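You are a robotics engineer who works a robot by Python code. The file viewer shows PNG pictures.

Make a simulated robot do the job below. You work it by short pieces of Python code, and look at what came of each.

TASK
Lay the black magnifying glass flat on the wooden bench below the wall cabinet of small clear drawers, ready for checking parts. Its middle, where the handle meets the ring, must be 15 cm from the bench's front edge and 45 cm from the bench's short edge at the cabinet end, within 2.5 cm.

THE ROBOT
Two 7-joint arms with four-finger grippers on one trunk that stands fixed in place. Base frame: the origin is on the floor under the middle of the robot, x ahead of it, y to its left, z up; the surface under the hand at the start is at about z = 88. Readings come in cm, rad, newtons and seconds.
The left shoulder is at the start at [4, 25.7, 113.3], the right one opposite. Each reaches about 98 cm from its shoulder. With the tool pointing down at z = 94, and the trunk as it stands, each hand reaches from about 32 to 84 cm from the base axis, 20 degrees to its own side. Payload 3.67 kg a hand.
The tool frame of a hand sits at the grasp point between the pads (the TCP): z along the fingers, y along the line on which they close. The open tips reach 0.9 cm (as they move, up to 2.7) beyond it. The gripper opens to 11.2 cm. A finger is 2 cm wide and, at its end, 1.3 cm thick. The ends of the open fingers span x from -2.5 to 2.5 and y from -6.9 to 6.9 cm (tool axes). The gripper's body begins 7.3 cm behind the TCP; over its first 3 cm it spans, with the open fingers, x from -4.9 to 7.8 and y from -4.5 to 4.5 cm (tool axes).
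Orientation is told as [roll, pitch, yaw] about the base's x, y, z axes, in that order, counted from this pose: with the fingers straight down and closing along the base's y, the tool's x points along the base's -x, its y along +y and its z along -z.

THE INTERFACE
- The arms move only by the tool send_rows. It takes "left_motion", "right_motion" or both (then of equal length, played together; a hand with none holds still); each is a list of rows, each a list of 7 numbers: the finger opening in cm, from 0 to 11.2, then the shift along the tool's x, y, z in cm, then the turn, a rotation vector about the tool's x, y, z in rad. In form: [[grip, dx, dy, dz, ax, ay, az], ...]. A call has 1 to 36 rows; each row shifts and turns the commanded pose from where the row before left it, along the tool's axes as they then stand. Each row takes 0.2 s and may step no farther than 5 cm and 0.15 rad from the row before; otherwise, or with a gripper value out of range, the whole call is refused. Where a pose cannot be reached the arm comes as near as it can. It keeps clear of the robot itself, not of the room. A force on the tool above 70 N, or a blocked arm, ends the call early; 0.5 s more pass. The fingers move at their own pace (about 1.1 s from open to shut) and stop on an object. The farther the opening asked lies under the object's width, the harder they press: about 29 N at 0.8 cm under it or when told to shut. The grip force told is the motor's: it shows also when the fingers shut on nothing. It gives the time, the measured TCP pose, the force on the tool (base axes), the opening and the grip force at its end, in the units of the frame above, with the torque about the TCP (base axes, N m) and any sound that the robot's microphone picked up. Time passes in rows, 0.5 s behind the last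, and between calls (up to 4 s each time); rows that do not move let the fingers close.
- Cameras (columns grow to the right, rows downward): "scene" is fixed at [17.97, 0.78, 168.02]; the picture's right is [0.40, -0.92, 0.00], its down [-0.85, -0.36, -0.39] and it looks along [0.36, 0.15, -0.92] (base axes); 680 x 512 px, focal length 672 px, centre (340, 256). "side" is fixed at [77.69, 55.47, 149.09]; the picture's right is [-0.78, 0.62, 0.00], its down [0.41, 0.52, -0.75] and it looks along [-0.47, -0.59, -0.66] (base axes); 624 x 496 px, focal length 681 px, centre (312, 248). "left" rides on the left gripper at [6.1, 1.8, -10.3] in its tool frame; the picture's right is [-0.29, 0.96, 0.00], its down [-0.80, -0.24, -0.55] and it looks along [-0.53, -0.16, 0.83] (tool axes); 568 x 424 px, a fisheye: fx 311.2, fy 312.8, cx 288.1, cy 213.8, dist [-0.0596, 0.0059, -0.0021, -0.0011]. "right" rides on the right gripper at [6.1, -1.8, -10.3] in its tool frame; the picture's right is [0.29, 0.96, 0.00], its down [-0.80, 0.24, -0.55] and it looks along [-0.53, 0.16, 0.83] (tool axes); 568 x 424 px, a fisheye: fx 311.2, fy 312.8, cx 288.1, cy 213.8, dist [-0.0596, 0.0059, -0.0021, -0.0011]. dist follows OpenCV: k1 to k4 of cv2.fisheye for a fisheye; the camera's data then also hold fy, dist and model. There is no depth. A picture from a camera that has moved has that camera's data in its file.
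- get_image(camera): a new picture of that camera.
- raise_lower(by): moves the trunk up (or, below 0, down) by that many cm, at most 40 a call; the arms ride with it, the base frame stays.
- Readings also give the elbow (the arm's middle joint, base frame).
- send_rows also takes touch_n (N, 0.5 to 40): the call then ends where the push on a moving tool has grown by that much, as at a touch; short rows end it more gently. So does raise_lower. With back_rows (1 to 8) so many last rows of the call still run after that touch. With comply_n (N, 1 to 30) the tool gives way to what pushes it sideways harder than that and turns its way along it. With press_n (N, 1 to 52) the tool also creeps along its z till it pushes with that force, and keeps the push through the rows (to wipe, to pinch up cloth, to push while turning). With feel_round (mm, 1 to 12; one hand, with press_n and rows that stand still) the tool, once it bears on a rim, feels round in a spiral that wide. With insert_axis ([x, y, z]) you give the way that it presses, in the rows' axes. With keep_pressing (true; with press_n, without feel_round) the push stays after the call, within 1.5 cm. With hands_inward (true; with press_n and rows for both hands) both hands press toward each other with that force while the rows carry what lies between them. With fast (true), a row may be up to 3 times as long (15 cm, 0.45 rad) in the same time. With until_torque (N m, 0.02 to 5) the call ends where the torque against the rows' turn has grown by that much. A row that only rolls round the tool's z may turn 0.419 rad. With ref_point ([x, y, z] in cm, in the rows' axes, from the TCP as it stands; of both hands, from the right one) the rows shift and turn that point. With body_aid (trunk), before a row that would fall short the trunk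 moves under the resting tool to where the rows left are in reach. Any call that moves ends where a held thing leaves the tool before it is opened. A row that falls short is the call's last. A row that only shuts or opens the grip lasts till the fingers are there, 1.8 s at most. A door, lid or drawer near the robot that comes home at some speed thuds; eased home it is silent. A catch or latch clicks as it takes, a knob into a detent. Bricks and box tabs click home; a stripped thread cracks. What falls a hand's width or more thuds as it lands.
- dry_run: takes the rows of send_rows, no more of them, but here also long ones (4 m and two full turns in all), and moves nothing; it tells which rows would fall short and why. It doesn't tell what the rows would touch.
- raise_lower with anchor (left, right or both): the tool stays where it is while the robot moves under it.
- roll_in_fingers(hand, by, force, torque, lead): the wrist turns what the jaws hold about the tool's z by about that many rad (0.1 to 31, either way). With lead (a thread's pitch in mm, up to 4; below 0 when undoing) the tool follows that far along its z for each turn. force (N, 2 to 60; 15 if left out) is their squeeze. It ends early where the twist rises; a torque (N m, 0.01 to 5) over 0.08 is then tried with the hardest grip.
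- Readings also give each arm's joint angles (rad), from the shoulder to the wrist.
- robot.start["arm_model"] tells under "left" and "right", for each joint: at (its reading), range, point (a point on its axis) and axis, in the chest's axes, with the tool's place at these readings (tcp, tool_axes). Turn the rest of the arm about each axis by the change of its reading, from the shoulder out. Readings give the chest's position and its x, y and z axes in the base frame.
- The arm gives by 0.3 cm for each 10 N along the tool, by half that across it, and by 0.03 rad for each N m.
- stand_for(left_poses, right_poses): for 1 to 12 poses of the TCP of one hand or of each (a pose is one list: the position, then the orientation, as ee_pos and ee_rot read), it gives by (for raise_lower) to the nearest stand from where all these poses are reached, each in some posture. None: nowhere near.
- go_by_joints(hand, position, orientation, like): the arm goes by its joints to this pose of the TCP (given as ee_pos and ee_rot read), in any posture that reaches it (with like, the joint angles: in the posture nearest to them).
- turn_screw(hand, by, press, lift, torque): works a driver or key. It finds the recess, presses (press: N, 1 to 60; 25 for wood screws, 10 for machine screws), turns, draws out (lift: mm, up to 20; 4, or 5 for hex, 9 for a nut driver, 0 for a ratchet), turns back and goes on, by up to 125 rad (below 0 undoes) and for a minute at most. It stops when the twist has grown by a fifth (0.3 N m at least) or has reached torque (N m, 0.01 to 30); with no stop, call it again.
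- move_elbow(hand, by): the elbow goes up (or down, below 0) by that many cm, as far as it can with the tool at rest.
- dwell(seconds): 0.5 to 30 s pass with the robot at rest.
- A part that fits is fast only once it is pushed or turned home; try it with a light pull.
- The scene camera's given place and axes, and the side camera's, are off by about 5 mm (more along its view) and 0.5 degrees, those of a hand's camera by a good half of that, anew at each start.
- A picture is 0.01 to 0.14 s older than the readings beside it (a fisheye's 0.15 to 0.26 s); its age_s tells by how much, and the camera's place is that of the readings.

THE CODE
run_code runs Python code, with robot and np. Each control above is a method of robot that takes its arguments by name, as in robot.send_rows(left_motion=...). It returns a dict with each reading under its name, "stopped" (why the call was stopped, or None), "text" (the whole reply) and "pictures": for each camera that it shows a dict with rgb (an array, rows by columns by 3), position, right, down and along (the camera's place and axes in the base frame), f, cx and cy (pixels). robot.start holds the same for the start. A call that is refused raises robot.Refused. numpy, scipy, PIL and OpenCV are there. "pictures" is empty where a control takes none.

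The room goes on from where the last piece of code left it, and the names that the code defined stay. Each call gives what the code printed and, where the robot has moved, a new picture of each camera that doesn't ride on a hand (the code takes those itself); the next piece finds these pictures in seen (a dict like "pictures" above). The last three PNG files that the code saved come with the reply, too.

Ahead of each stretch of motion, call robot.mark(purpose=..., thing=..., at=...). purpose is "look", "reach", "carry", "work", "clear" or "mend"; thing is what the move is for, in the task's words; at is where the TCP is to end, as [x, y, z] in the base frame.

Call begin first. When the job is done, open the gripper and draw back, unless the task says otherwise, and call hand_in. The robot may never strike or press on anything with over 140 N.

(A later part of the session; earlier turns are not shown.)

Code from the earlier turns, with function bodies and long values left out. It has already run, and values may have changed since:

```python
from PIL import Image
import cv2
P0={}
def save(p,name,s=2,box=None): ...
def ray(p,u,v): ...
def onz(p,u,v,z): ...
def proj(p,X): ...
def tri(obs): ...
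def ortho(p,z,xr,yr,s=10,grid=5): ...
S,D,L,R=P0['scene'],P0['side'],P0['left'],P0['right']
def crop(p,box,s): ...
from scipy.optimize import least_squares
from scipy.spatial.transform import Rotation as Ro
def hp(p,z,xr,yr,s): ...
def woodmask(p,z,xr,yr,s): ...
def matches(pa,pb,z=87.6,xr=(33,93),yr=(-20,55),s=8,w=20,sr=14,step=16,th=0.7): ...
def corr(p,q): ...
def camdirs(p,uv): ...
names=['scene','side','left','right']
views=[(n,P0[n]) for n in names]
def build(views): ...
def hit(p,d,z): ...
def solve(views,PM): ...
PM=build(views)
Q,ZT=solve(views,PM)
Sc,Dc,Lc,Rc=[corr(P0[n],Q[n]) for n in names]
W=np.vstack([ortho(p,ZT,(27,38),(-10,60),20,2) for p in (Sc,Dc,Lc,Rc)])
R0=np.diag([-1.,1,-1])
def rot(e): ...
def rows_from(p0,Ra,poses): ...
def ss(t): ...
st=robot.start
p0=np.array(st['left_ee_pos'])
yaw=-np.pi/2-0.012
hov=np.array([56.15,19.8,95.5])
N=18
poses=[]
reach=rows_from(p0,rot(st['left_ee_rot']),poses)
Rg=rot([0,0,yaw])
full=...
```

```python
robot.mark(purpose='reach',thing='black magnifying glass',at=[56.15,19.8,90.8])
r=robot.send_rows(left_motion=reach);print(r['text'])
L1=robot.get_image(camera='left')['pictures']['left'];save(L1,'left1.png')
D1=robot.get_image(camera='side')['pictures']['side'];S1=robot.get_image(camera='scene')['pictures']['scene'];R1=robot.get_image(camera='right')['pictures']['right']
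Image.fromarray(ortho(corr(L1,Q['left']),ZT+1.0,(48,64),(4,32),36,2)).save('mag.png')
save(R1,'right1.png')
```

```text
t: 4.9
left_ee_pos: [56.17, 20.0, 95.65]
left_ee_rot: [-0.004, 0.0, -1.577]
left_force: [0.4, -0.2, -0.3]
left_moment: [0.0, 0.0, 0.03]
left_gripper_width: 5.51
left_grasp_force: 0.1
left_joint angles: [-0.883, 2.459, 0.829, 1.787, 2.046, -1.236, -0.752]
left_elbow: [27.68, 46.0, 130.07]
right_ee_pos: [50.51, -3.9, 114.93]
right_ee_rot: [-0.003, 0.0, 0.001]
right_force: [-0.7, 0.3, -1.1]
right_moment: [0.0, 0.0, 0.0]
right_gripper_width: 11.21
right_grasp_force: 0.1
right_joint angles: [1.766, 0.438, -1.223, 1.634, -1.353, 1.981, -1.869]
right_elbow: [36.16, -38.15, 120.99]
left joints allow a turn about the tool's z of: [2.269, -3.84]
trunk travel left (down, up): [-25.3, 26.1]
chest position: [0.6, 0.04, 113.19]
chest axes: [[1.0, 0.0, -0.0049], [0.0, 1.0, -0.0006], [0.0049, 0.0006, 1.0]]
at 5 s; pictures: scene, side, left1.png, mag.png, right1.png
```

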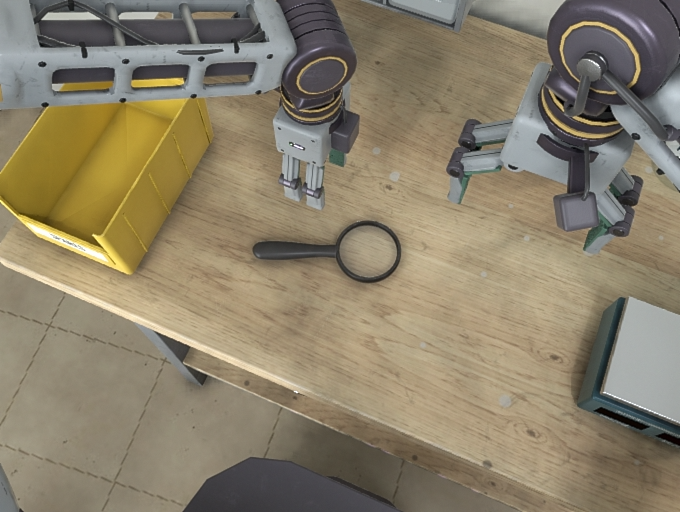

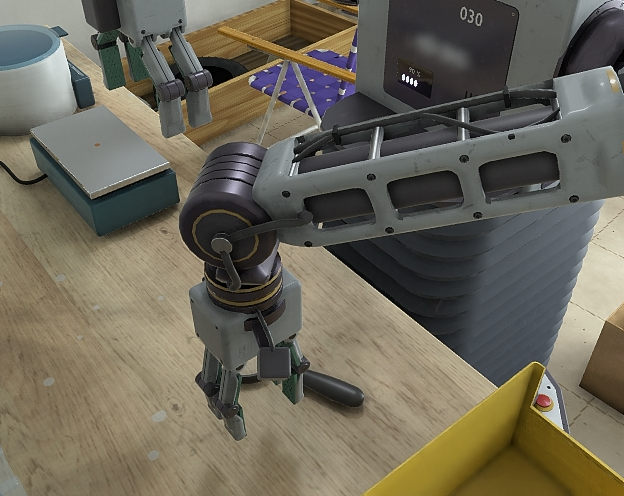

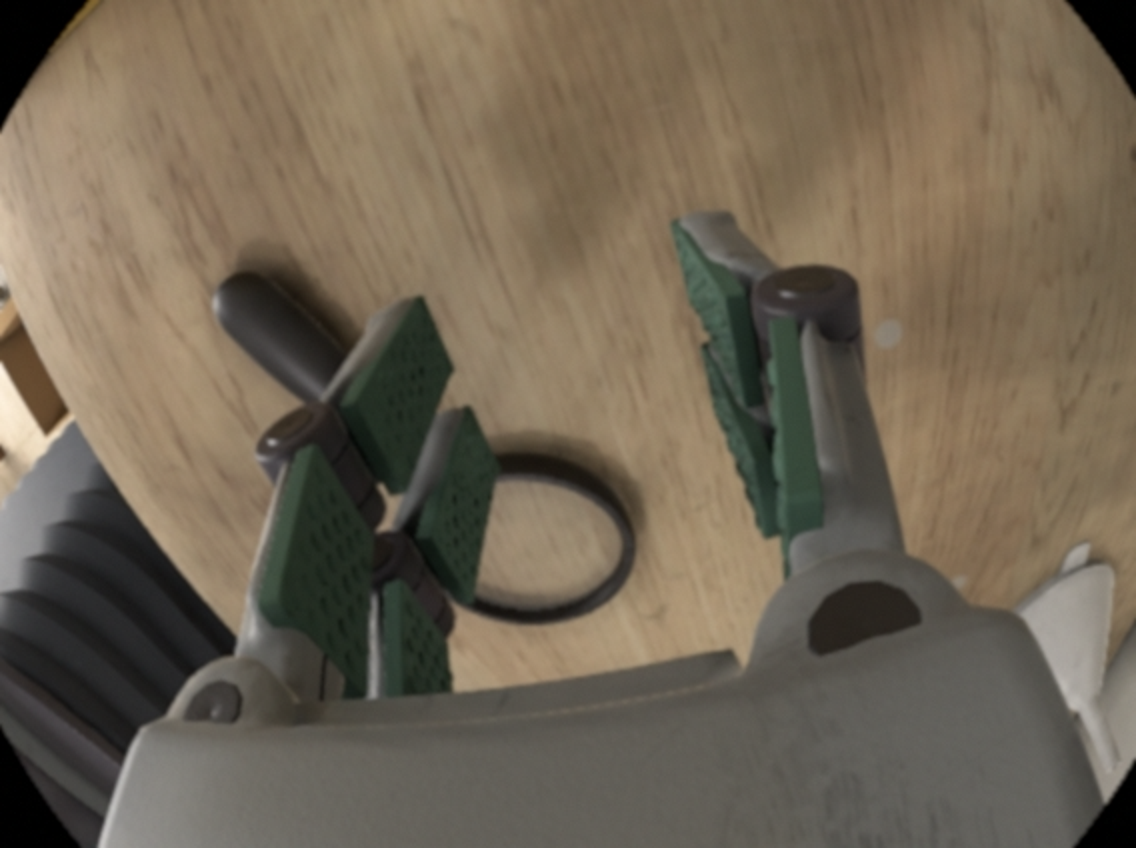

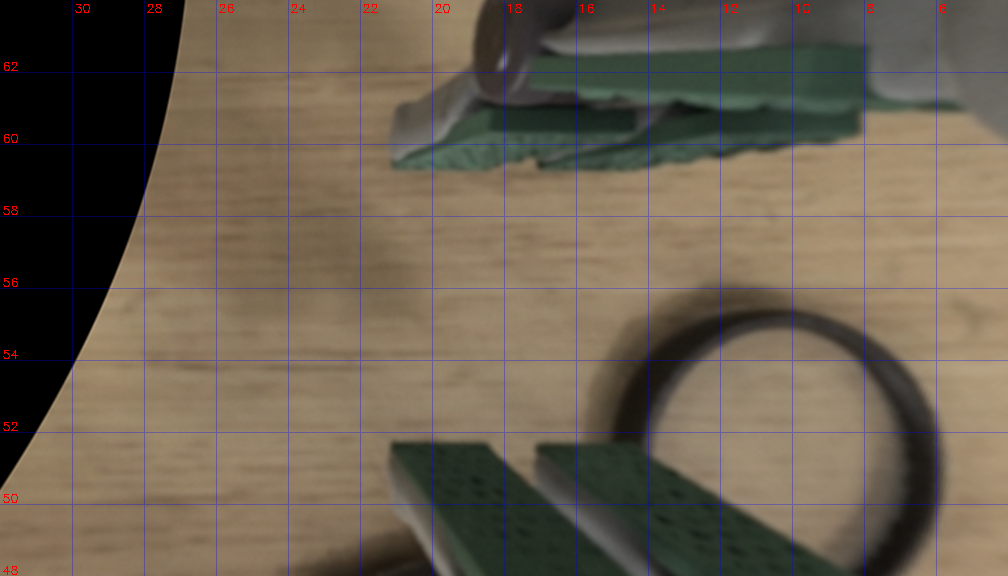

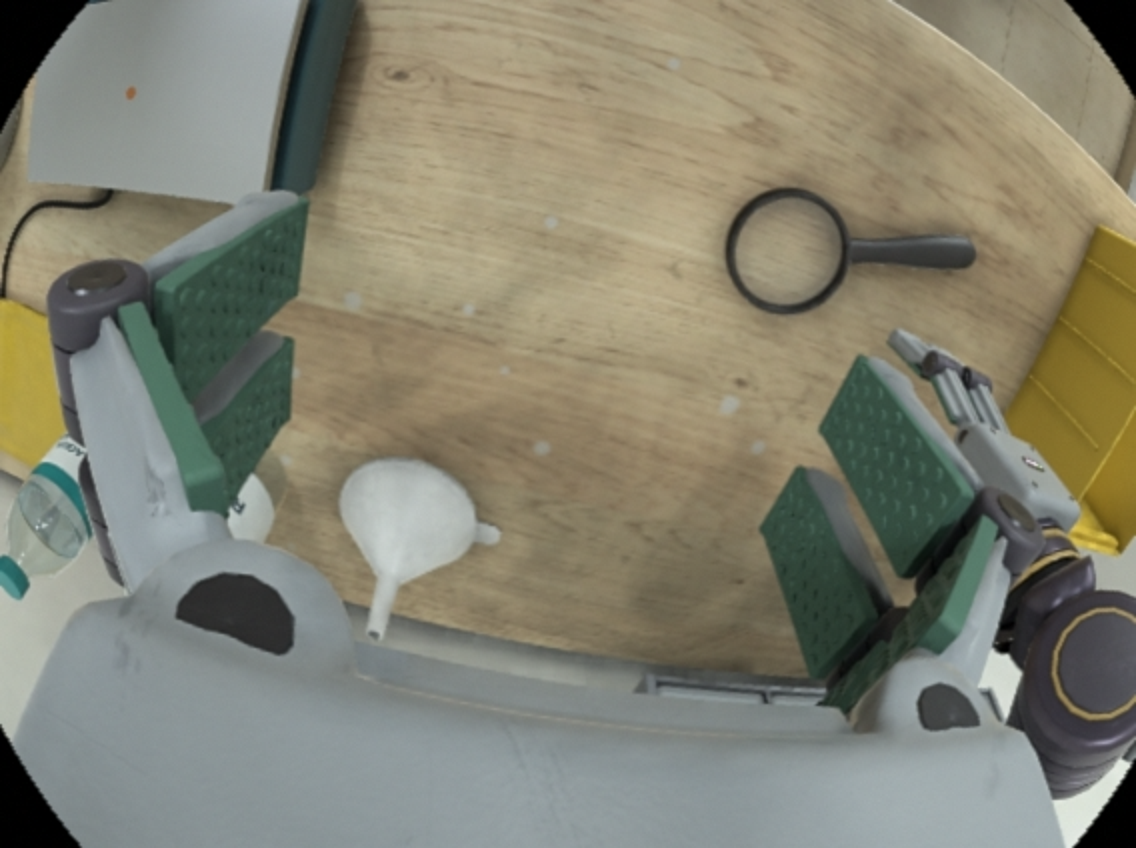

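```python
def snap(): return {n:robot.get_image(camera=n)['pictures'][n] for n in names}
P1=snap()
views=[(n,P0[n]) for n in names]+[('left',P1['left'])]
PM=build(views);Q,ZT=solve(views,PM)
def cs(P): return [corr(P[n],Q[n]) for n in names]
Sc,Dc,Lc,Rc=cs(P1)
print('short edge',[onz(Sc,u,v,ZT).round(2) for u,v in [(0,243),(15,221),(166.5,0),(135,46)]])
print('front side',[onz(Dc,u,v,ZT).round(2) for u,v in [(190,140),(500,388),(323,247)]])
def magpose(p,z,xr=(36,64),yr=(-4,32),s=20,th=95):
    im=ortho(p,z,xr,yr,s,0).astype(float)
    m=((im[...,0]<th)|((im[...,0]-im[...,2]<12)&(im[...,0]<140))).astype(np.uint8)
    cn,hi=cv2.findContours(m,cv2.RETR_CCOMP,cv2.CHAIN_APPROX_NONE)
    k=max([i for i in range(len(cn)) if hi[0,i,3]>=0],key=lambda i:cv2.contourArea(cn[i]))
    w=lambda c:np.stack([xr[1]-c[:,0,1]/s,yr[1]-c[:,0,0]/s],1)
    inn,out=w(cn[k]),w(cn[hi[0,k,3]]);c=inn.mean(0);d=np.linalg.norm(out-c,axis=1)
    h=out[(d>6)&(d<16)].mean(0)-c;h/=np.linalg.norm(h);rad=np.median(d[d<5])
    return dict(ring=c.round(2),rad=round(rad,2),h=h.round(4),ang=np.degrees(np.arctan2(h[1],h[0])).round(1),junction=(c+h*rad).round(2),length=d.max().round(2))
for p in (corr(S1,Q['scene']),Sc,Rc): print(magpose(p,ZT+0.9))
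W=np.vstack([np.hstack([ortho(p,ZT+0.9,(41,59),(3,31),24,2) for p in pr]) for pr in [(Sc,Dc),(Lc,Rc)]])
Image.fromarray(W).save('mag.png')
# fingertip reach at this opening: pad corners lie on tool y=+-2.75
Rt=rot(r['left_ee_rot']);pt=np.array(r['left_ee_pos'])
for u,v,sy in [(211,148,-1),(226.5,185,-1),(235,203.5,-1)]:
    o,d=ray(Lc,u,v);o=Rt.T@(o-pt);d=Rt.T@d;print(o+d*(sy*2.755-o[1])/d[1])
```

```text
scene side 200
scene left 327
scene right 254
scene left 42
side left 169
side right 229
side left 19
left right 200
left left 29
right left 47
[[ 1.140e-02 -2.605e-01  8.197e-01  2.600e-03  6.100e-03  1.000e-03]
 [ 2.656e-01 -3.864e-01  5.552e-01  4.700e-03  1.200e-03  2.100e-03]
 [-8.020e-02  1.003e-01 -9.970e-02  6.000e-04 -8.000e-04  3.000e-04]
 [ 3.909e-01  1.722e-01  4.772e-01 -3.400e-03  4.500e-03  2.900e-03]] z 88.39073115524235 +- 0.19857595169047795 rms 0.14384460536242513
short edge [array([33.9 , 54.53, 88.39]), array([37.31, 54.54, 88.39]), array([77.89, 54.52, 88.39]), array([68.36, 54.52, 88.39])]
front side [array([ 32.3 , -33.38,  88.39]), array([32.08, 31.77, 88.39]), array([32.26,  1.38, 88.39])]
{'ring': array([51.15, 10.64]), 'rad': np.float64(4.23), 'h': array([-0.3939,  0.9192]), 'ang': np.float64(113.2), 'junction': array([49.49, 14.53]), 'length': np.float64(14.66)}
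{'ring': array([51.15, 10.63]), 'rad': np.float64(4.24), 'h': array([-0.3953,  0.9186]), 'ang': np.float64(113.3), 'junction': array([49.48, 14.52]), 'length': np.float64(14.69)}
{'ring': array([51.15, 10.61]), 'rad': np.float64(4.27), 'h': array([-0.379 ,  0.9254]), 'ang': np.float64(112.3), 'junction': array([49.53, 14.56]), 'length': np.float64(15.03)}
[ 2.38754098 -2.755       1.94035192]
[ 0.51869336 -2.755       1.87116152]
[-0.52097362 -2.755       1.89547948]
at 5 s; pictures: mag.png
```

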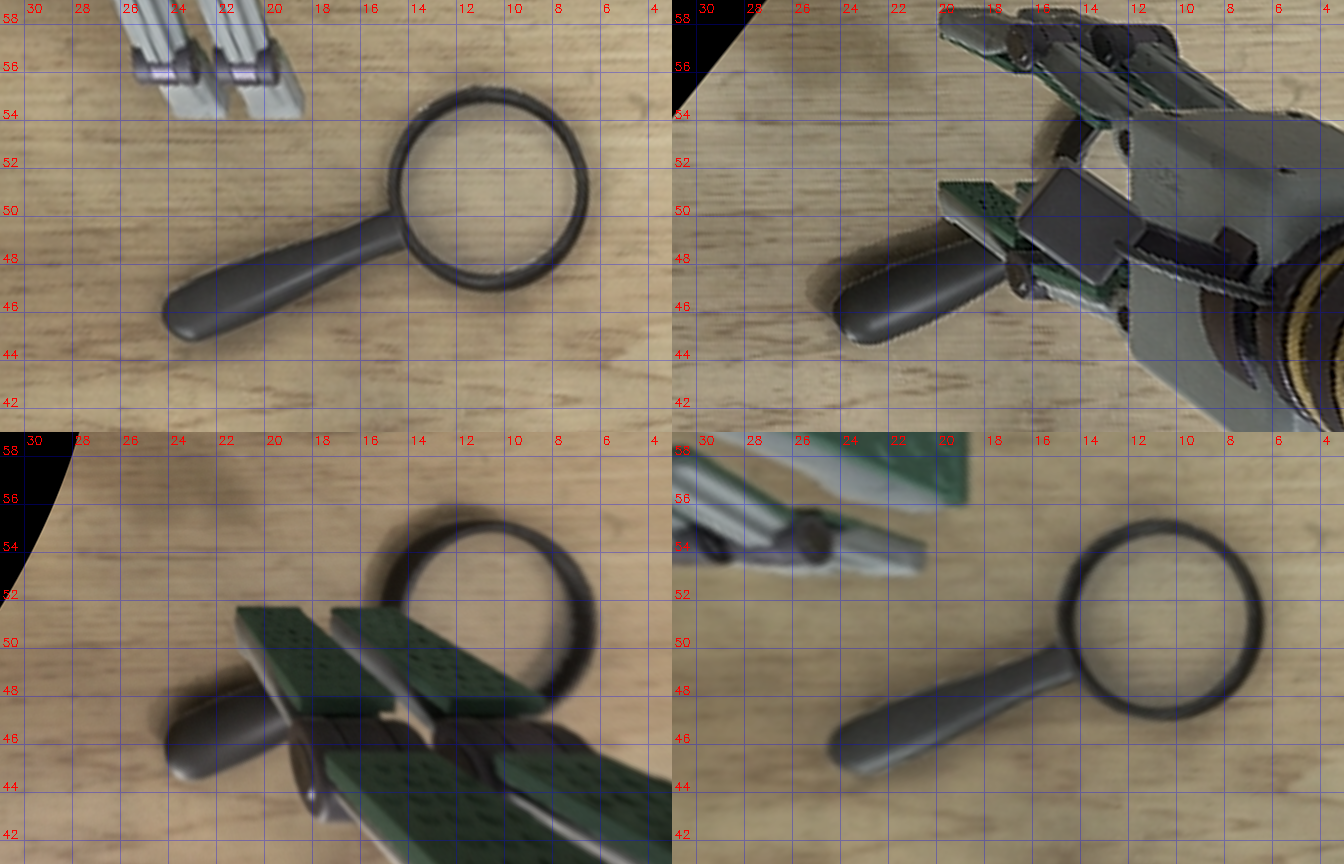

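```python
J=np.array([49.5,14.54]);ang=np.radians(113.0);h=np.array([np.cos(ang),np.sin(ang)]);G=J+4.0*h;yg=ang-np.pi
p0=np.array(r['left_ee_pos']);y0=r['left_ee_rot'][2];N=8;poses=[]
for k in range(1,N+1):
    t=k/N;a=ss(t)
    poses.append((5.5,np.r_[p0[:2]+(G-p0[:2])*a,p0[2]+(93.8-p0[2])*t*t],rot([0,0,y0+(yg-y0)*a])))
rows=rows_from(p0,rot([0,0,y0]),poses)
robot.mark(purpose='reach',thing='black magnifying glass',at=[float(G[0]),float(G[1]),91.0])
r=robot.send_rows(left_motion=rows);print(r['text'])
P2=snap();Sc,Dc,Lc,Rc=cs(P2);save(P2['left'],'left2.png')
W=np.vstack([np.hstack([ortho(p,ZT+0.9,(41,59),(3,31),24,2) for p in pr]) for pr in [(Sc,Dc),(Lc,Rc)]])
Image.fromarray(W).save('mag.png');print(G)
```

```text
t: 7.1
left_ee_pos: [47.83, 17.83, 93.92]
left_ee_rot: [-0.002, -0.002, -1.173]
left_force: [-0.6, 0.3, -0.1]
left_moment: [0.01, -0.01, 0.02]
left_gripper_width: 5.51
left_grasp_force: 0.1
left_joint angles: [-0.752, 2.419, 0.738, 2.072, 2.016, -1.131, -0.175]
left_elbow: [25.07, 47.29, 131.98]
right_ee_pos: [50.52, -3.9, 114.92]
right_ee_rot: [-0.003, 0.0, 0.001]
right_force: [-0.6, 0.4, -0.7]
right_moment: [-0.01, 0.02, 0.02]
right_gripper_width: 11.21
right_grasp_force: 0.1
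right_joint angles: [1.766, 0.438, -1.223, 1.632, -1.354, 1.981, -1.871]
right_elbow: [36.16, -38.15, 120.99]
left joints allow a turn about the tool's z of: [2.793, -3.142]
trunk travel left (down, up): [-25.3, 26.1]
chest position: [0.58, 0.04, 113.19]
chest axes: [[1.0, 0.0, -0.0046], [0.0, 1.0, -0.0006], [0.0046, 0.0006, 1.0]]
[47.93707549 18.22201941]
at 7 s; pictures: scene, side, left2.png, mag.png
```

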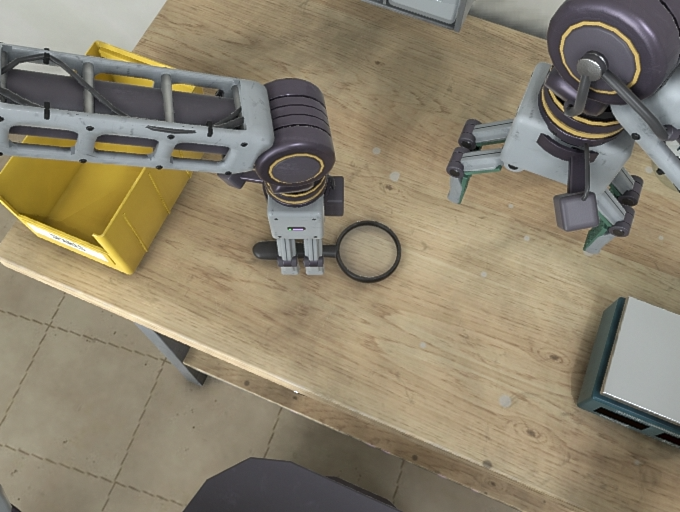

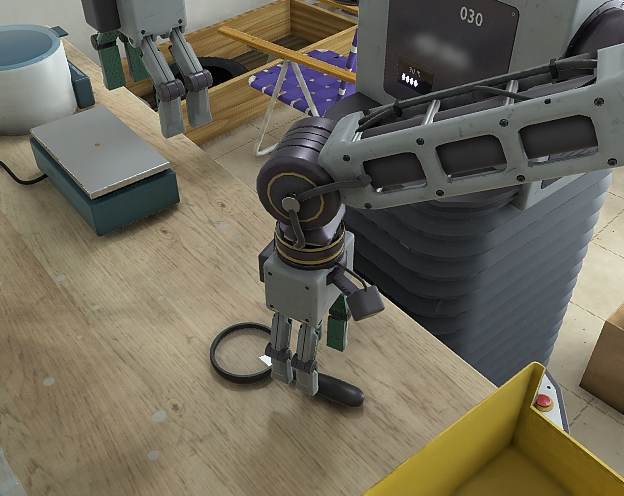

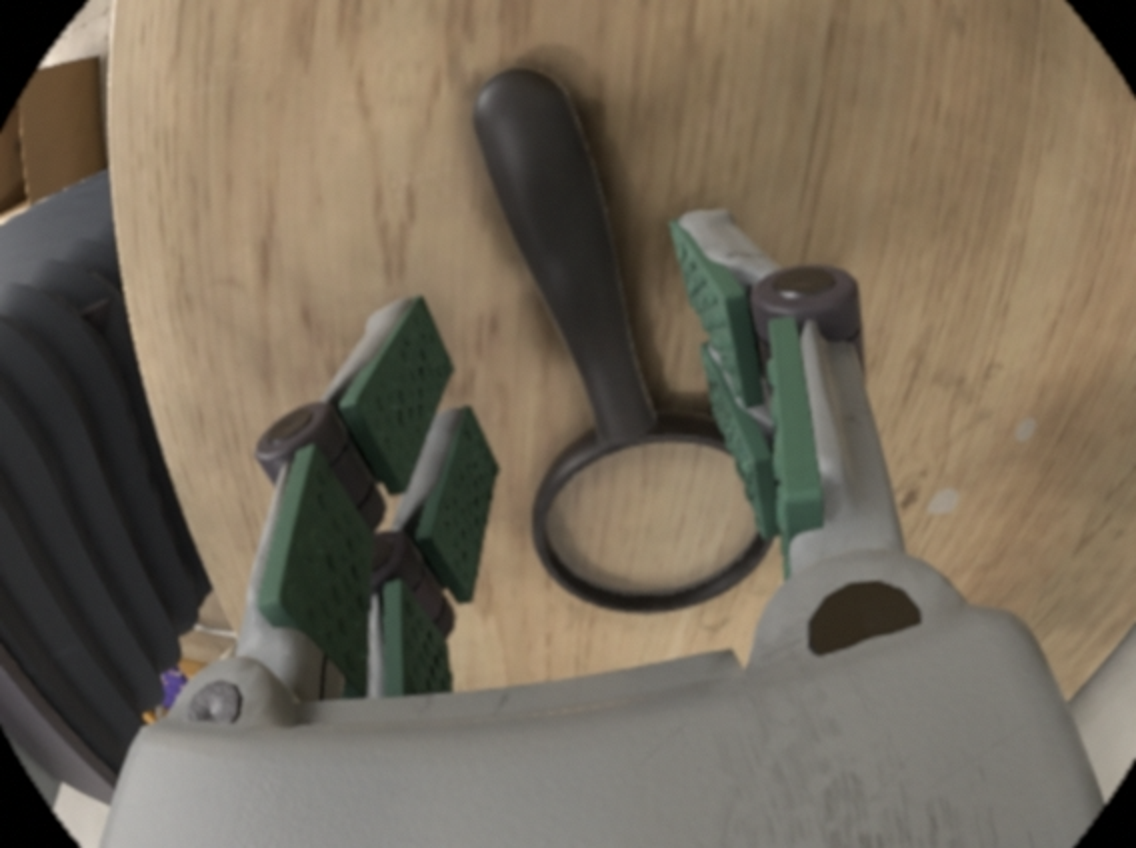

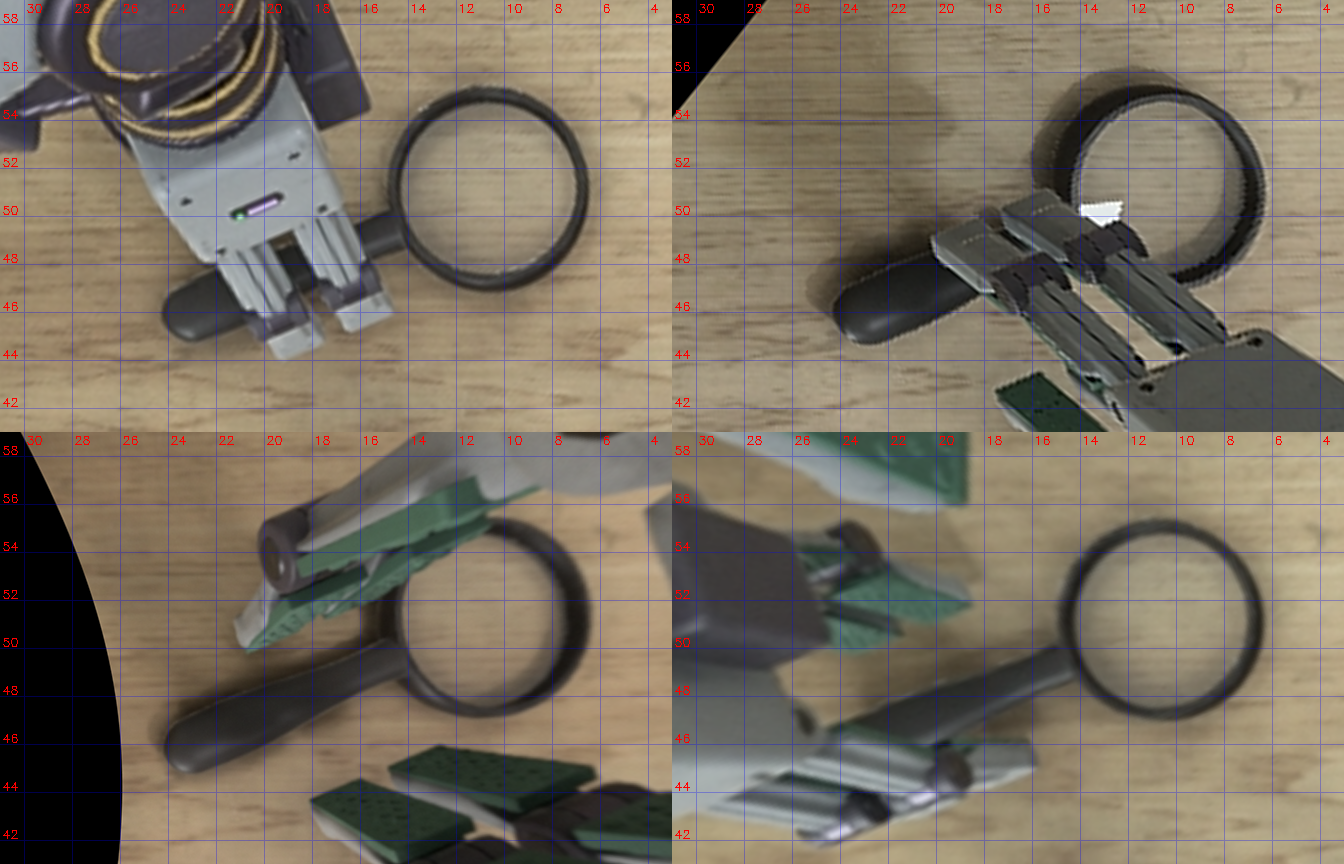

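```python
p0=np.array(r['left_ee_pos']);Rg=rot([0,0,yg]);tg=np.array([47.93,18.12,91.0])
poses=[(5.5-1.0*k/6,p0+(tg-p0)*ss(k/6),Rg) for k in range(1,7)]+[(1.3,tg,Rg),(1.3,tg,Rg)]
r=robot.send_rows(left_motion=rows_from(p0,Rg,poses));print(r['text'])
P3=snap();save(P3['left'],'left3.png');save(P3['right'],'right3.png',5,(340,60,540,210))
```

```text
t: 9.2
left_ee_pos: [47.77, 18.28, 90.97]
left_ee_rot: [0.0, -0.002, -1.171]
left_force: [-1.1, 0.8, -0.5]
left_mean force: [-0.56, 0.31, 0.2]
left_moment: [0.02, 0.0, 0.0]
left_gripper_width: 2.45
left_grasp_force: 29.2
left_joint angles: [-0.792, 2.426, 0.705, 2.079, 1.965, -1.077, -0.159]
left_elbow: [25.58, 47.08, 131.2]
right_ee_pos: [50.52, -3.9, 114.92]
right_ee_rot: [-0.003, 0.0, 0.001]
right_force: [0.4, 0.0, 0.1]
right_mean force: [0.01, -0.27, 0.5]
right_moment: [-0.01, 0.02, -0.02]
right_gripper_width: 11.21
right_grasp_force: 0.0
right_joint angles: [1.766, 0.438, -1.223, 1.632, -1.354, 1.981, -1.871]
right_elbow: [36.16, -38.15, 120.99]
left joints allow a turn about the tool's z of: [2.793, -3.142]
trunk travel left (down, up): [-25.3, 26.1]
chest position: [0.58, 0.04, 113.19]
chest axes: [[1.0, 0.0, -0.0047], [0.0, 1.0, -0.0007], [0.0047, 0.0007, 1.0]]
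at 9 s; pictures: scene, side, left3.png, right3.png
```

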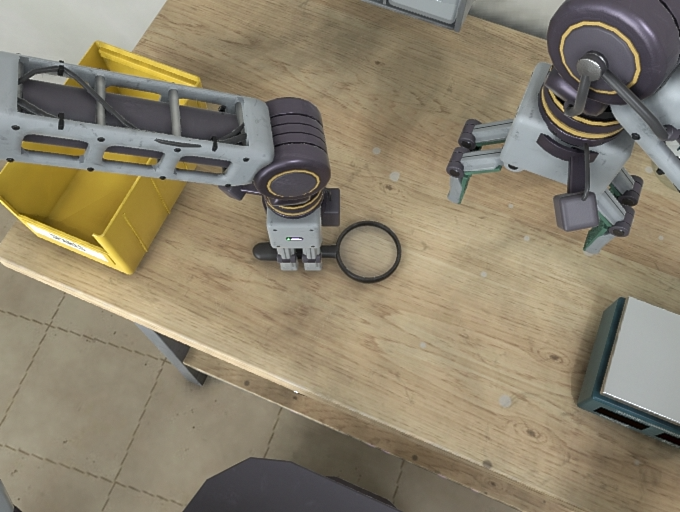

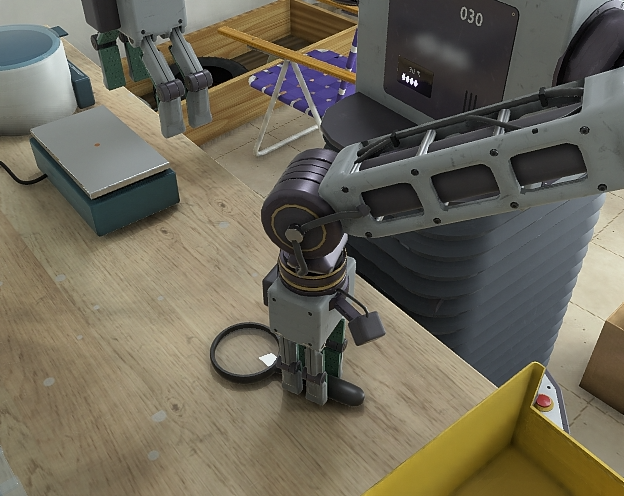

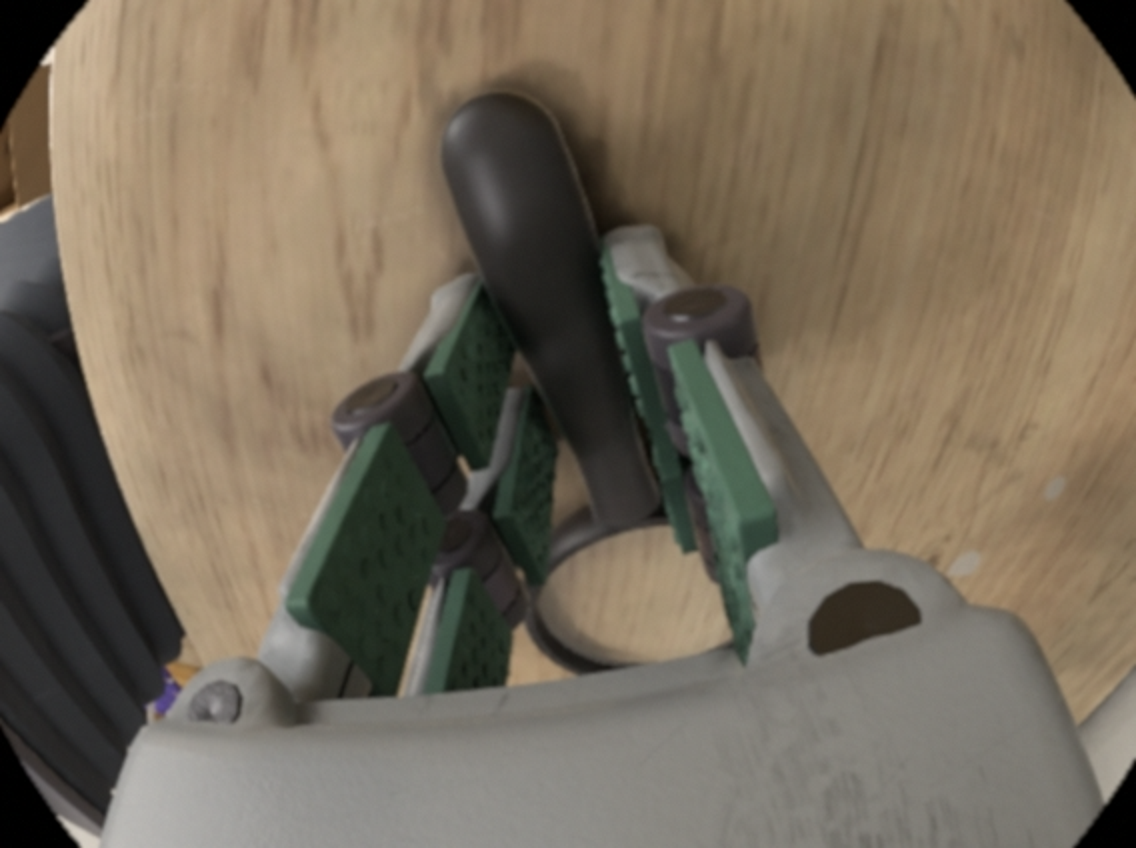

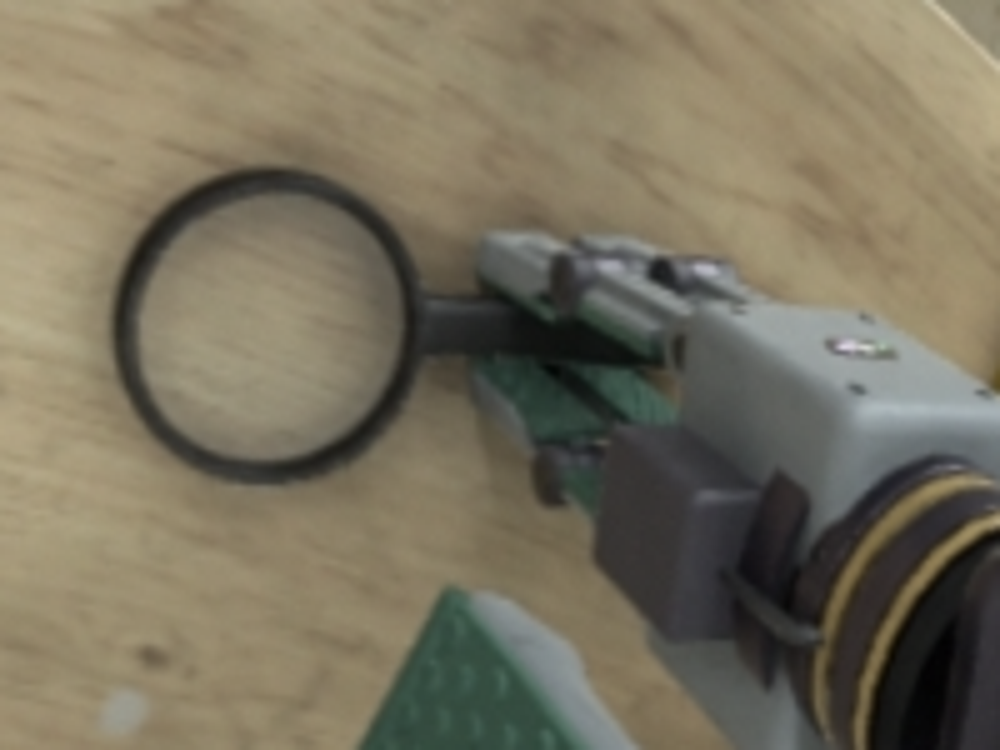

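```python
goal=np.array([47.1,9.65]);pg=np.array(r['left_ee_pos']);dl=goal-np.array([49.45,14.54]);pe=pg+np.r_[dl,0]
robot.mark(purpose='carry',thing='black magnifying glass',at=[float(v) for v in pe])
zs=[0.4,1.3,2.3,3.0,3.3,3.2,2.8,2.2,1.6,1.3];fs=[0,0,.06,.2,.4,.62,.82,.95,1,1]
poses=[(1.3,pg+np.r_[dl*f,z],Rg) for f,z in zip(fs,zs)]
r=robot.send_rows(left_motion=rows_from(pg,Rg,poses));print(r['text'],pe)
P4=snap();save(P4['left'],'left4.png');save(P4['right'],'right4.png',5,(280,20,480,170))
```

```text
t: 11.5
left_ee_pos: [45.61, 13.46, 92.21]
left_ee_rot: [0.0, 0.0, -1.171]
left_force: [0.3, 0.0, -1.2]
left_moment: [0.06, -0.01, -0.02]
left_gripper_width: 2.45
left_grasp_force: 28.5
left_joint angles: [-0.841, 2.484, 0.833, 2.112, 1.963, -1.11, -0.021]
left_elbow: [27.27, 45.22, 131.25]
right_ee_pos: [50.59, -4.02, 114.86]
right_ee_rot: [-0.003, 0.0, 0.001]
right_force: [0.6, 0.4, 0.6]
right_moment: [-0.02, 0.0, -0.01]
right_gripper_width: 11.21
right_grasp_force: 0.1
right_joint angles: [1.765, 0.438, -1.223, 1.634, -1.354, 1.981, -1.871]
right_elbow: [36.16, -38.15, 120.99]
left joints allow a turn about the tool's z of: [2.967, -2.967]
trunk travel left (down, up): [-25.3, 26.1]
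chest position: [0.45, 0.11, 113.25]
chest axes: [[1.0, 0.0, -0.0048], [0.0, 1.0, -0.0005], [0.0048, 0.0005, 1.0]] [45.42 13.39 90.97]
at 12 s; pictures: scene, side, left4.png, right4.png
```

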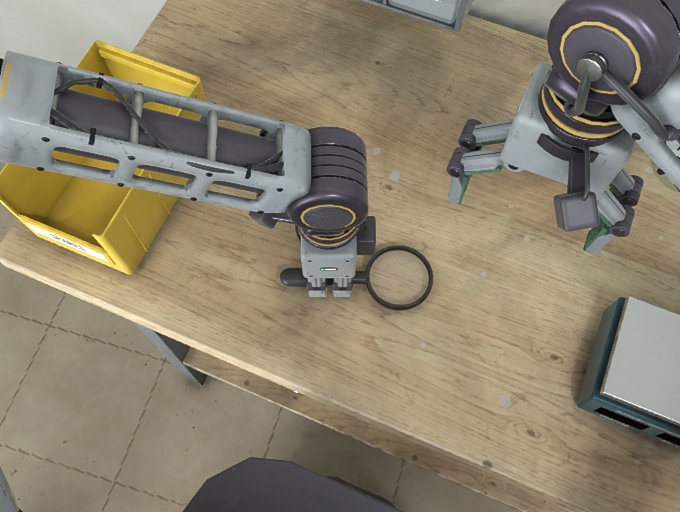

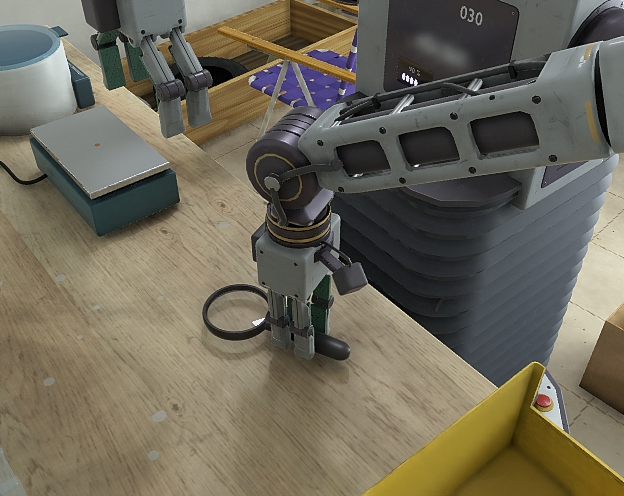

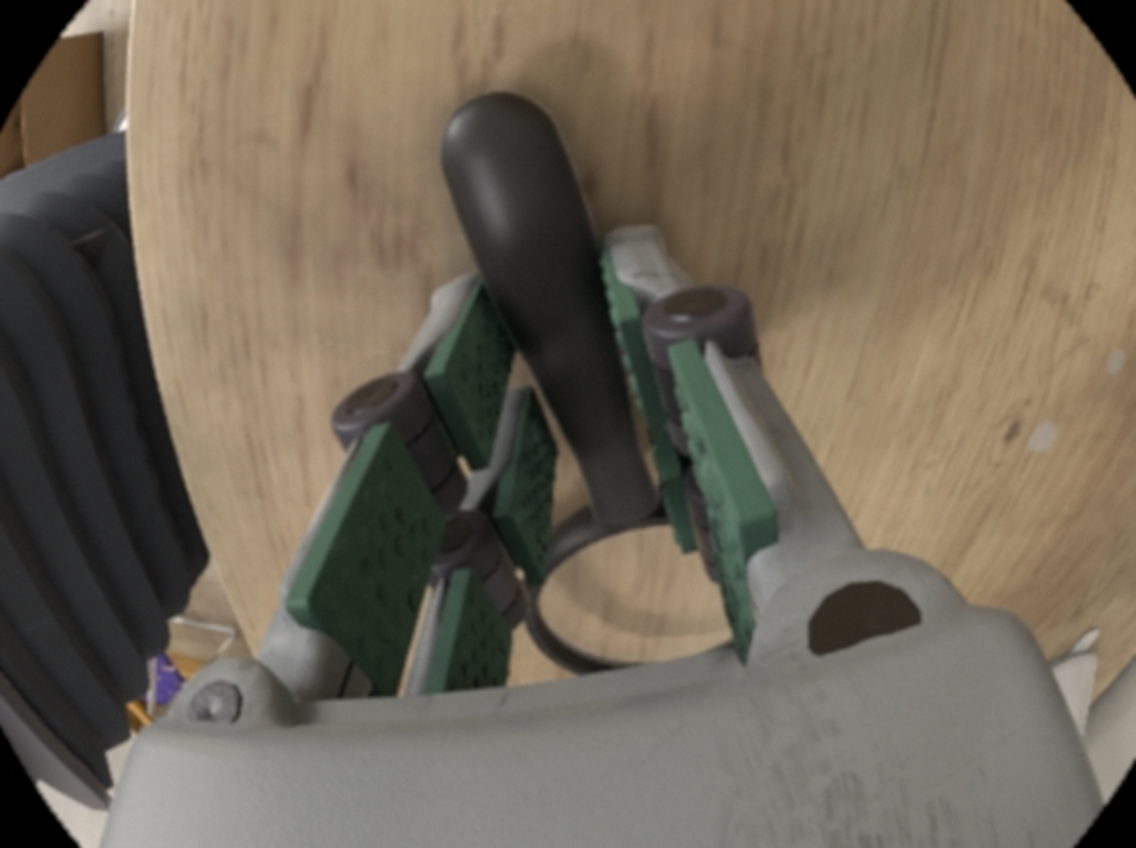

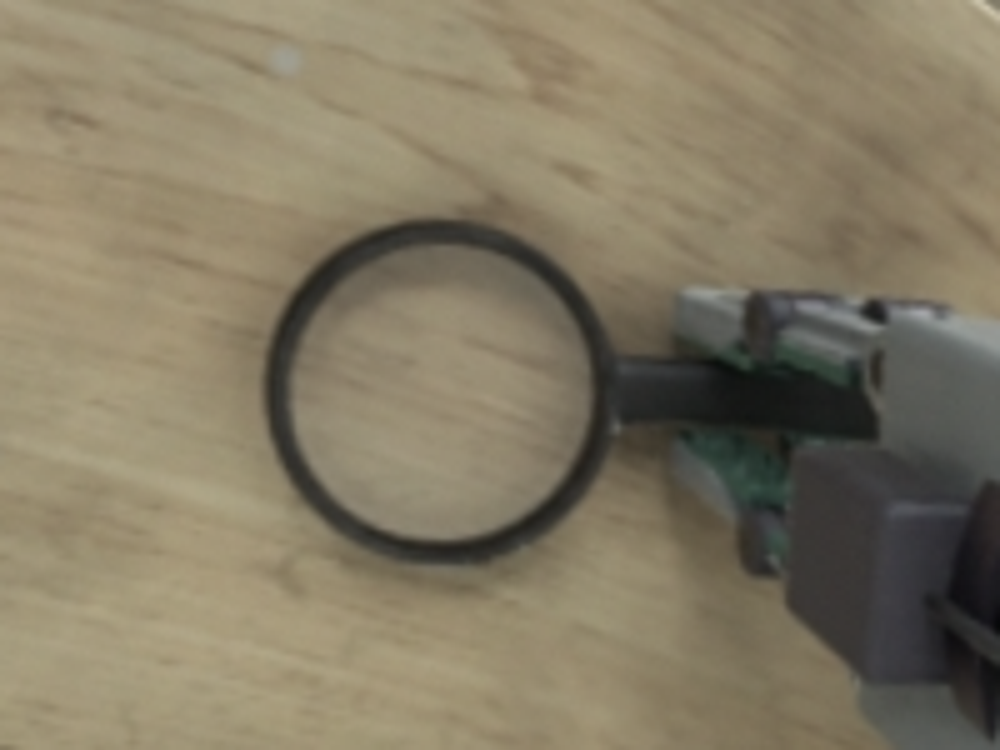

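```python
p0=np.array(r['left_ee_pos'])
poses=[(1.3,p0+np.array([-0.12*min(1,z/0.8),0,-z]),Rg) for z in [0.35,0.7,0.95,1.12,1.25,1.35]]
r=robot.send_rows(left_motion=rows_from(p0,Rg,poses),touch_n=3);print(r['text'])
P5=snap();save(P5['left'],'left5.png')
W=np.vstack([np.hstack([ortho(p,ZT+0.9,(38,56),(-4,24),24,2) for p in pr]) for pr in [cs(P5)[:2],cs(P5)[2:]]])
Image.fromarray(W).save('mag.png')
```

```text
t: 13.0
left_ee_pos: [45.49, 13.57, 90.91]
left_ee_rot: [0.0, -0.004, -1.173]
left_force: [-0.8, 0.2, -1.3]
left_moment: [-0.03, -0.02, -0.02]
left_gripper_width: 2.45
left_grasp_force: 28.6
left_joint angles: [-0.855, 2.485, 0.817, 2.121, 1.939, -1.084, -0.01]
left_elbow: [27.53, 45.26, 130.78]
right_ee_pos: [50.57, -4.02, 114.87]
right_ee_rot: [-0.003, 0.0, 0.001]
right_force: [0.0, -0.3, 0.3]
right_moment: [0.0, -0.02, 0.01]
right_gripper_width: 11.21
right_grasp_force: 0.1
right_joint angles: [1.765, 0.438, -1.223, 1.634, -1.354, 1.981, -1.871]
right_elbow: [36.16, -38.15, 120.99]
left joints allow a turn about the tool's z of: [2.967, -2.967]
trunk travel left (down, up): [-25.3, 26.1]
chest position: [0.43, 0.11, 113.26]
chest axes: [[1.0, 0.0, -0.0046], [0.0, 1.0, -0.0005], [0.0046, 0.0005, 1.0]]
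at 13 s; pictures: scene, side, left5.png, mag.png
```

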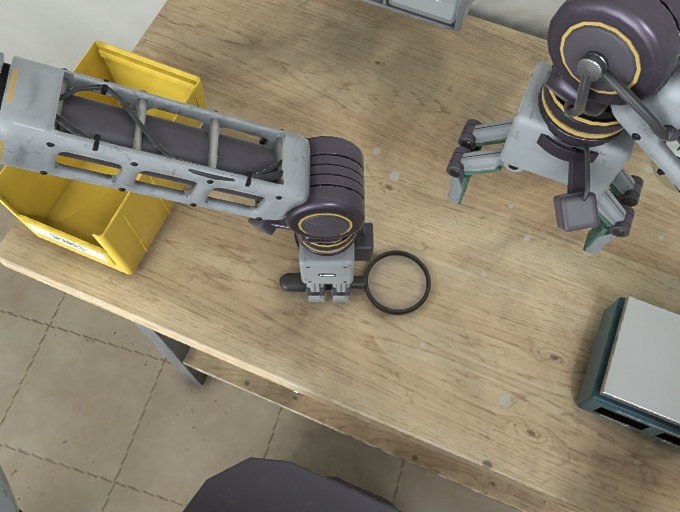

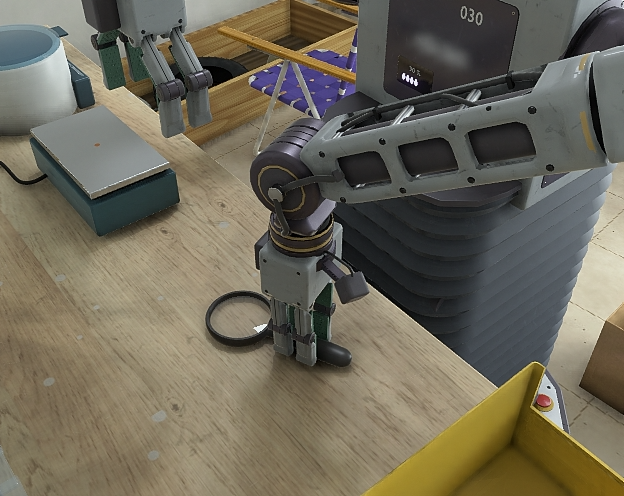

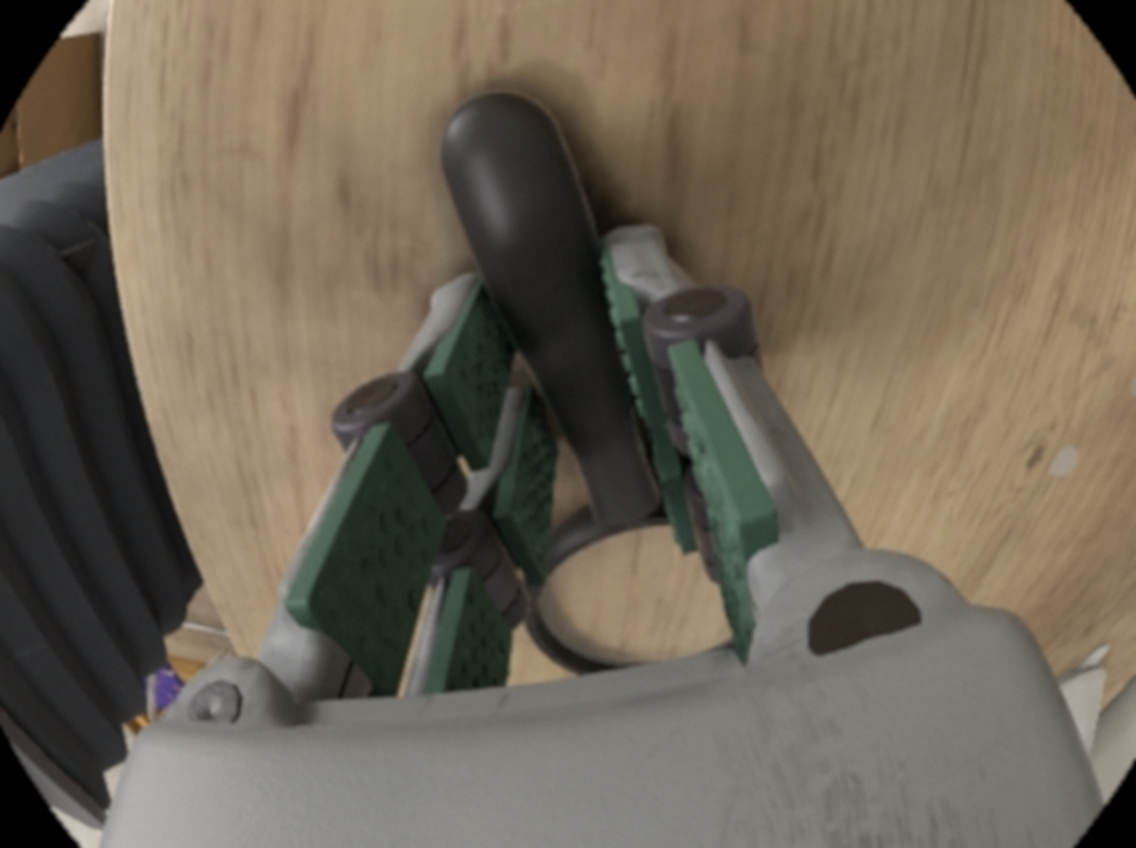

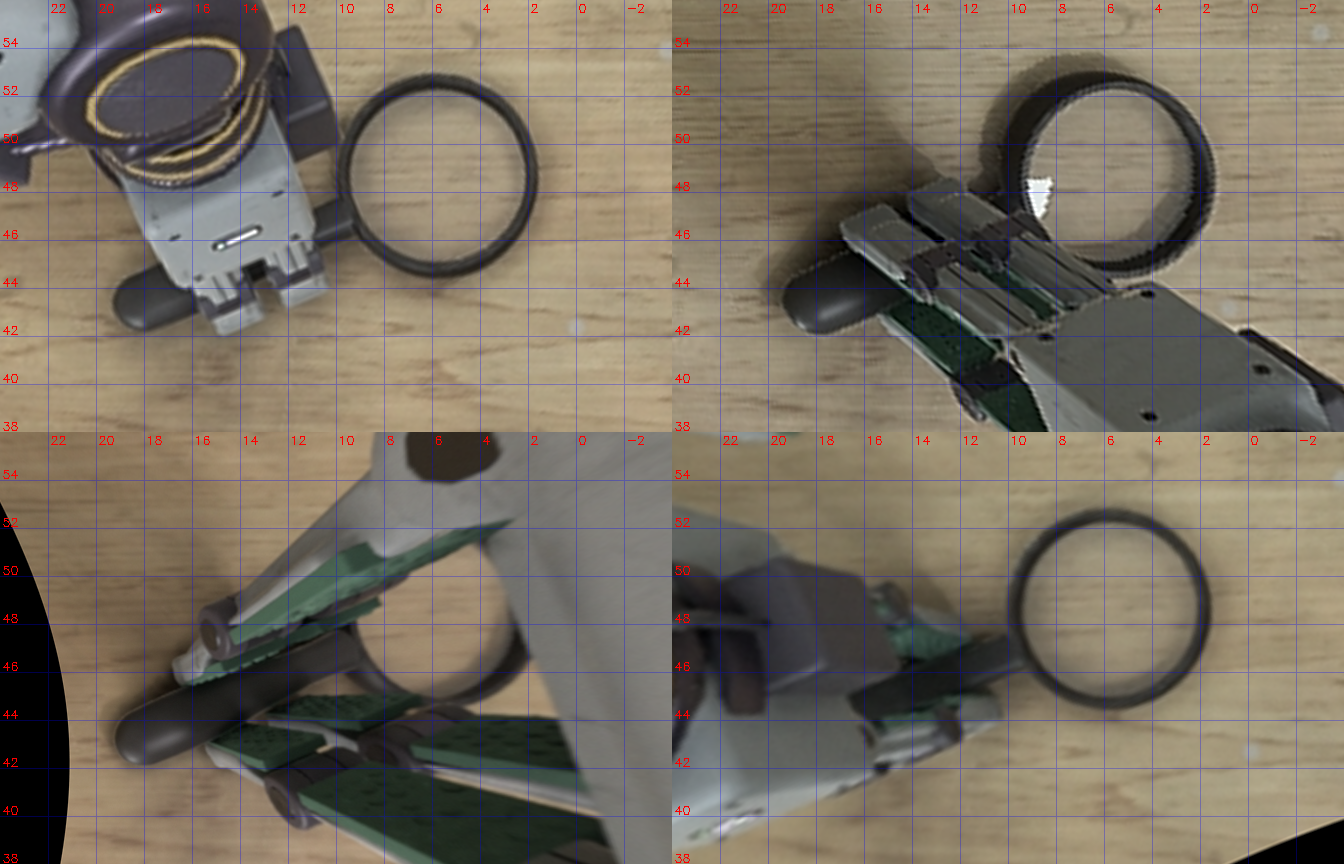

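```python
p0=np.array(r['left_ee_pos']);end=np.array([45.5,23.0,110.0])
robot.mark(purpose='clear',thing='black magnifying glass',at=[float(v) for v in end])
poses=[(5.5,p0,Rg)];N=11
for k in range(1,N+1):
    t=k/N;a=ss((t-0.3)/0.7)
    poses.append((min(11.2,5.5+0.8*k),np.r_[p0[:2]+(end-p0)[:2]*a,p0[2]+(end-p0)[2]*ss(t)],Rg))
r=robot.send_rows(left_motion=rows_from(p0,Rg,poses));print(r['text'])
P6=snap();C=cs(P6)
for n,p in zip(names,C):
    try:
        m=magpose(p,ZT+0.9,xr=(39,55),yr=(-1,21));print(n,m,'from front',round(m['junction'][0]-32.2,2),'from end',round(54.55-m['junction'][1],2))
    except Exception as e: print(n,'no fit')
W=np.vstack([np.hstack([ortho(p,ZT+0.9,(38,56),(-4,24),24,2) for p in pr]) for pr in [C[:2],C[2:]]])
Image.fromarray(W).save('mag.png');Image.fromarray(ortho(C[0],ZT,(25,95),(-25,65),12)).save('o_scene.png')
```

```text
t: 16.4
left_ee_pos: [45.49, 22.86, 110.0]
left_ee_rot: [-0.001, -0.006, -1.178]
left_force: [-0.3, 0.7, -0.1]
left_moment: [0.02, -0.02, 0.03]
left_gripper_width: 11.11
left_grasp_force: 0.2
left_joint angles: [-0.55, 2.21, 0.909, 2.032, 2.157, -1.536, -0.284]
left_elbow: [17.73, 52.3, 131.91]
right_ee_pos: [50.59, -3.97, 114.86]
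right_ee_rot: [-0.003, 0.0, 0.001]
right_force: [-0.2, -0.3, -0.6]
right_moment: [0.01, 0.0, 0.01]
right_gripper_width: 11.21
right_grasp_force: 0.1
right_joint angles: [1.766, 0.438, -1.223, 1.632, -1.354, 1.981, -1.871]
right_elbow: [36.16, -38.15, 120.99]
left joints allow a turn about the tool's z of: [2.793, -3.491]
trunk travel left (down, up): [-25.3, 26.1]
chest position: [0.42, 0.01, 113.23]
chest axes: [[1.0, 0.0, -0.0044], [0.0, 1.0, -0.0009], [0.0044, 0.0009, 1.0]]
scene {'ring': array([48.69,  5.78]), 'rad': np.float64(4.21), 'h': array([-0.3943,  0.919 ]), 'ang': np.float64(113.2), 'junction': array([47.03,  9.65]), 'length': np.float64(14.6)} from front 14.83 from end 44.9
side {'ring': array([48.53,  5.83]), 'rad': np.float64(4.36), 'h': array([-0.3313,  0.9435]), 'ang': np.float64(109.3), 'junction': array([47.09,  9.95]), 'length': np.float64(14.99)} from front 14.89 from end 44.6
left {'ring': array([48.82,  6.  ]), 'rad': np.float64(4.33), 'h': array([-0.3759,  0.9266]), 'ang': np.float64(112.1), 'junction': array([47.19, 10.01]), 'length': np.float64(14.63)} from front 14.99 from end 44.54
right {'ring': array([48.79,  5.7 ]), 'rad': np.float64(4.22), 'h': array([-0.3853,  0.9228]), 'ang': np.float64(112.7), 'junction': array([47.16,  9.6 ]), 'length': np.float64(14.9)} from front 14.96 from end 44.95
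at 16 s; pictures: scene, side, mag.png, o_scene.png
```

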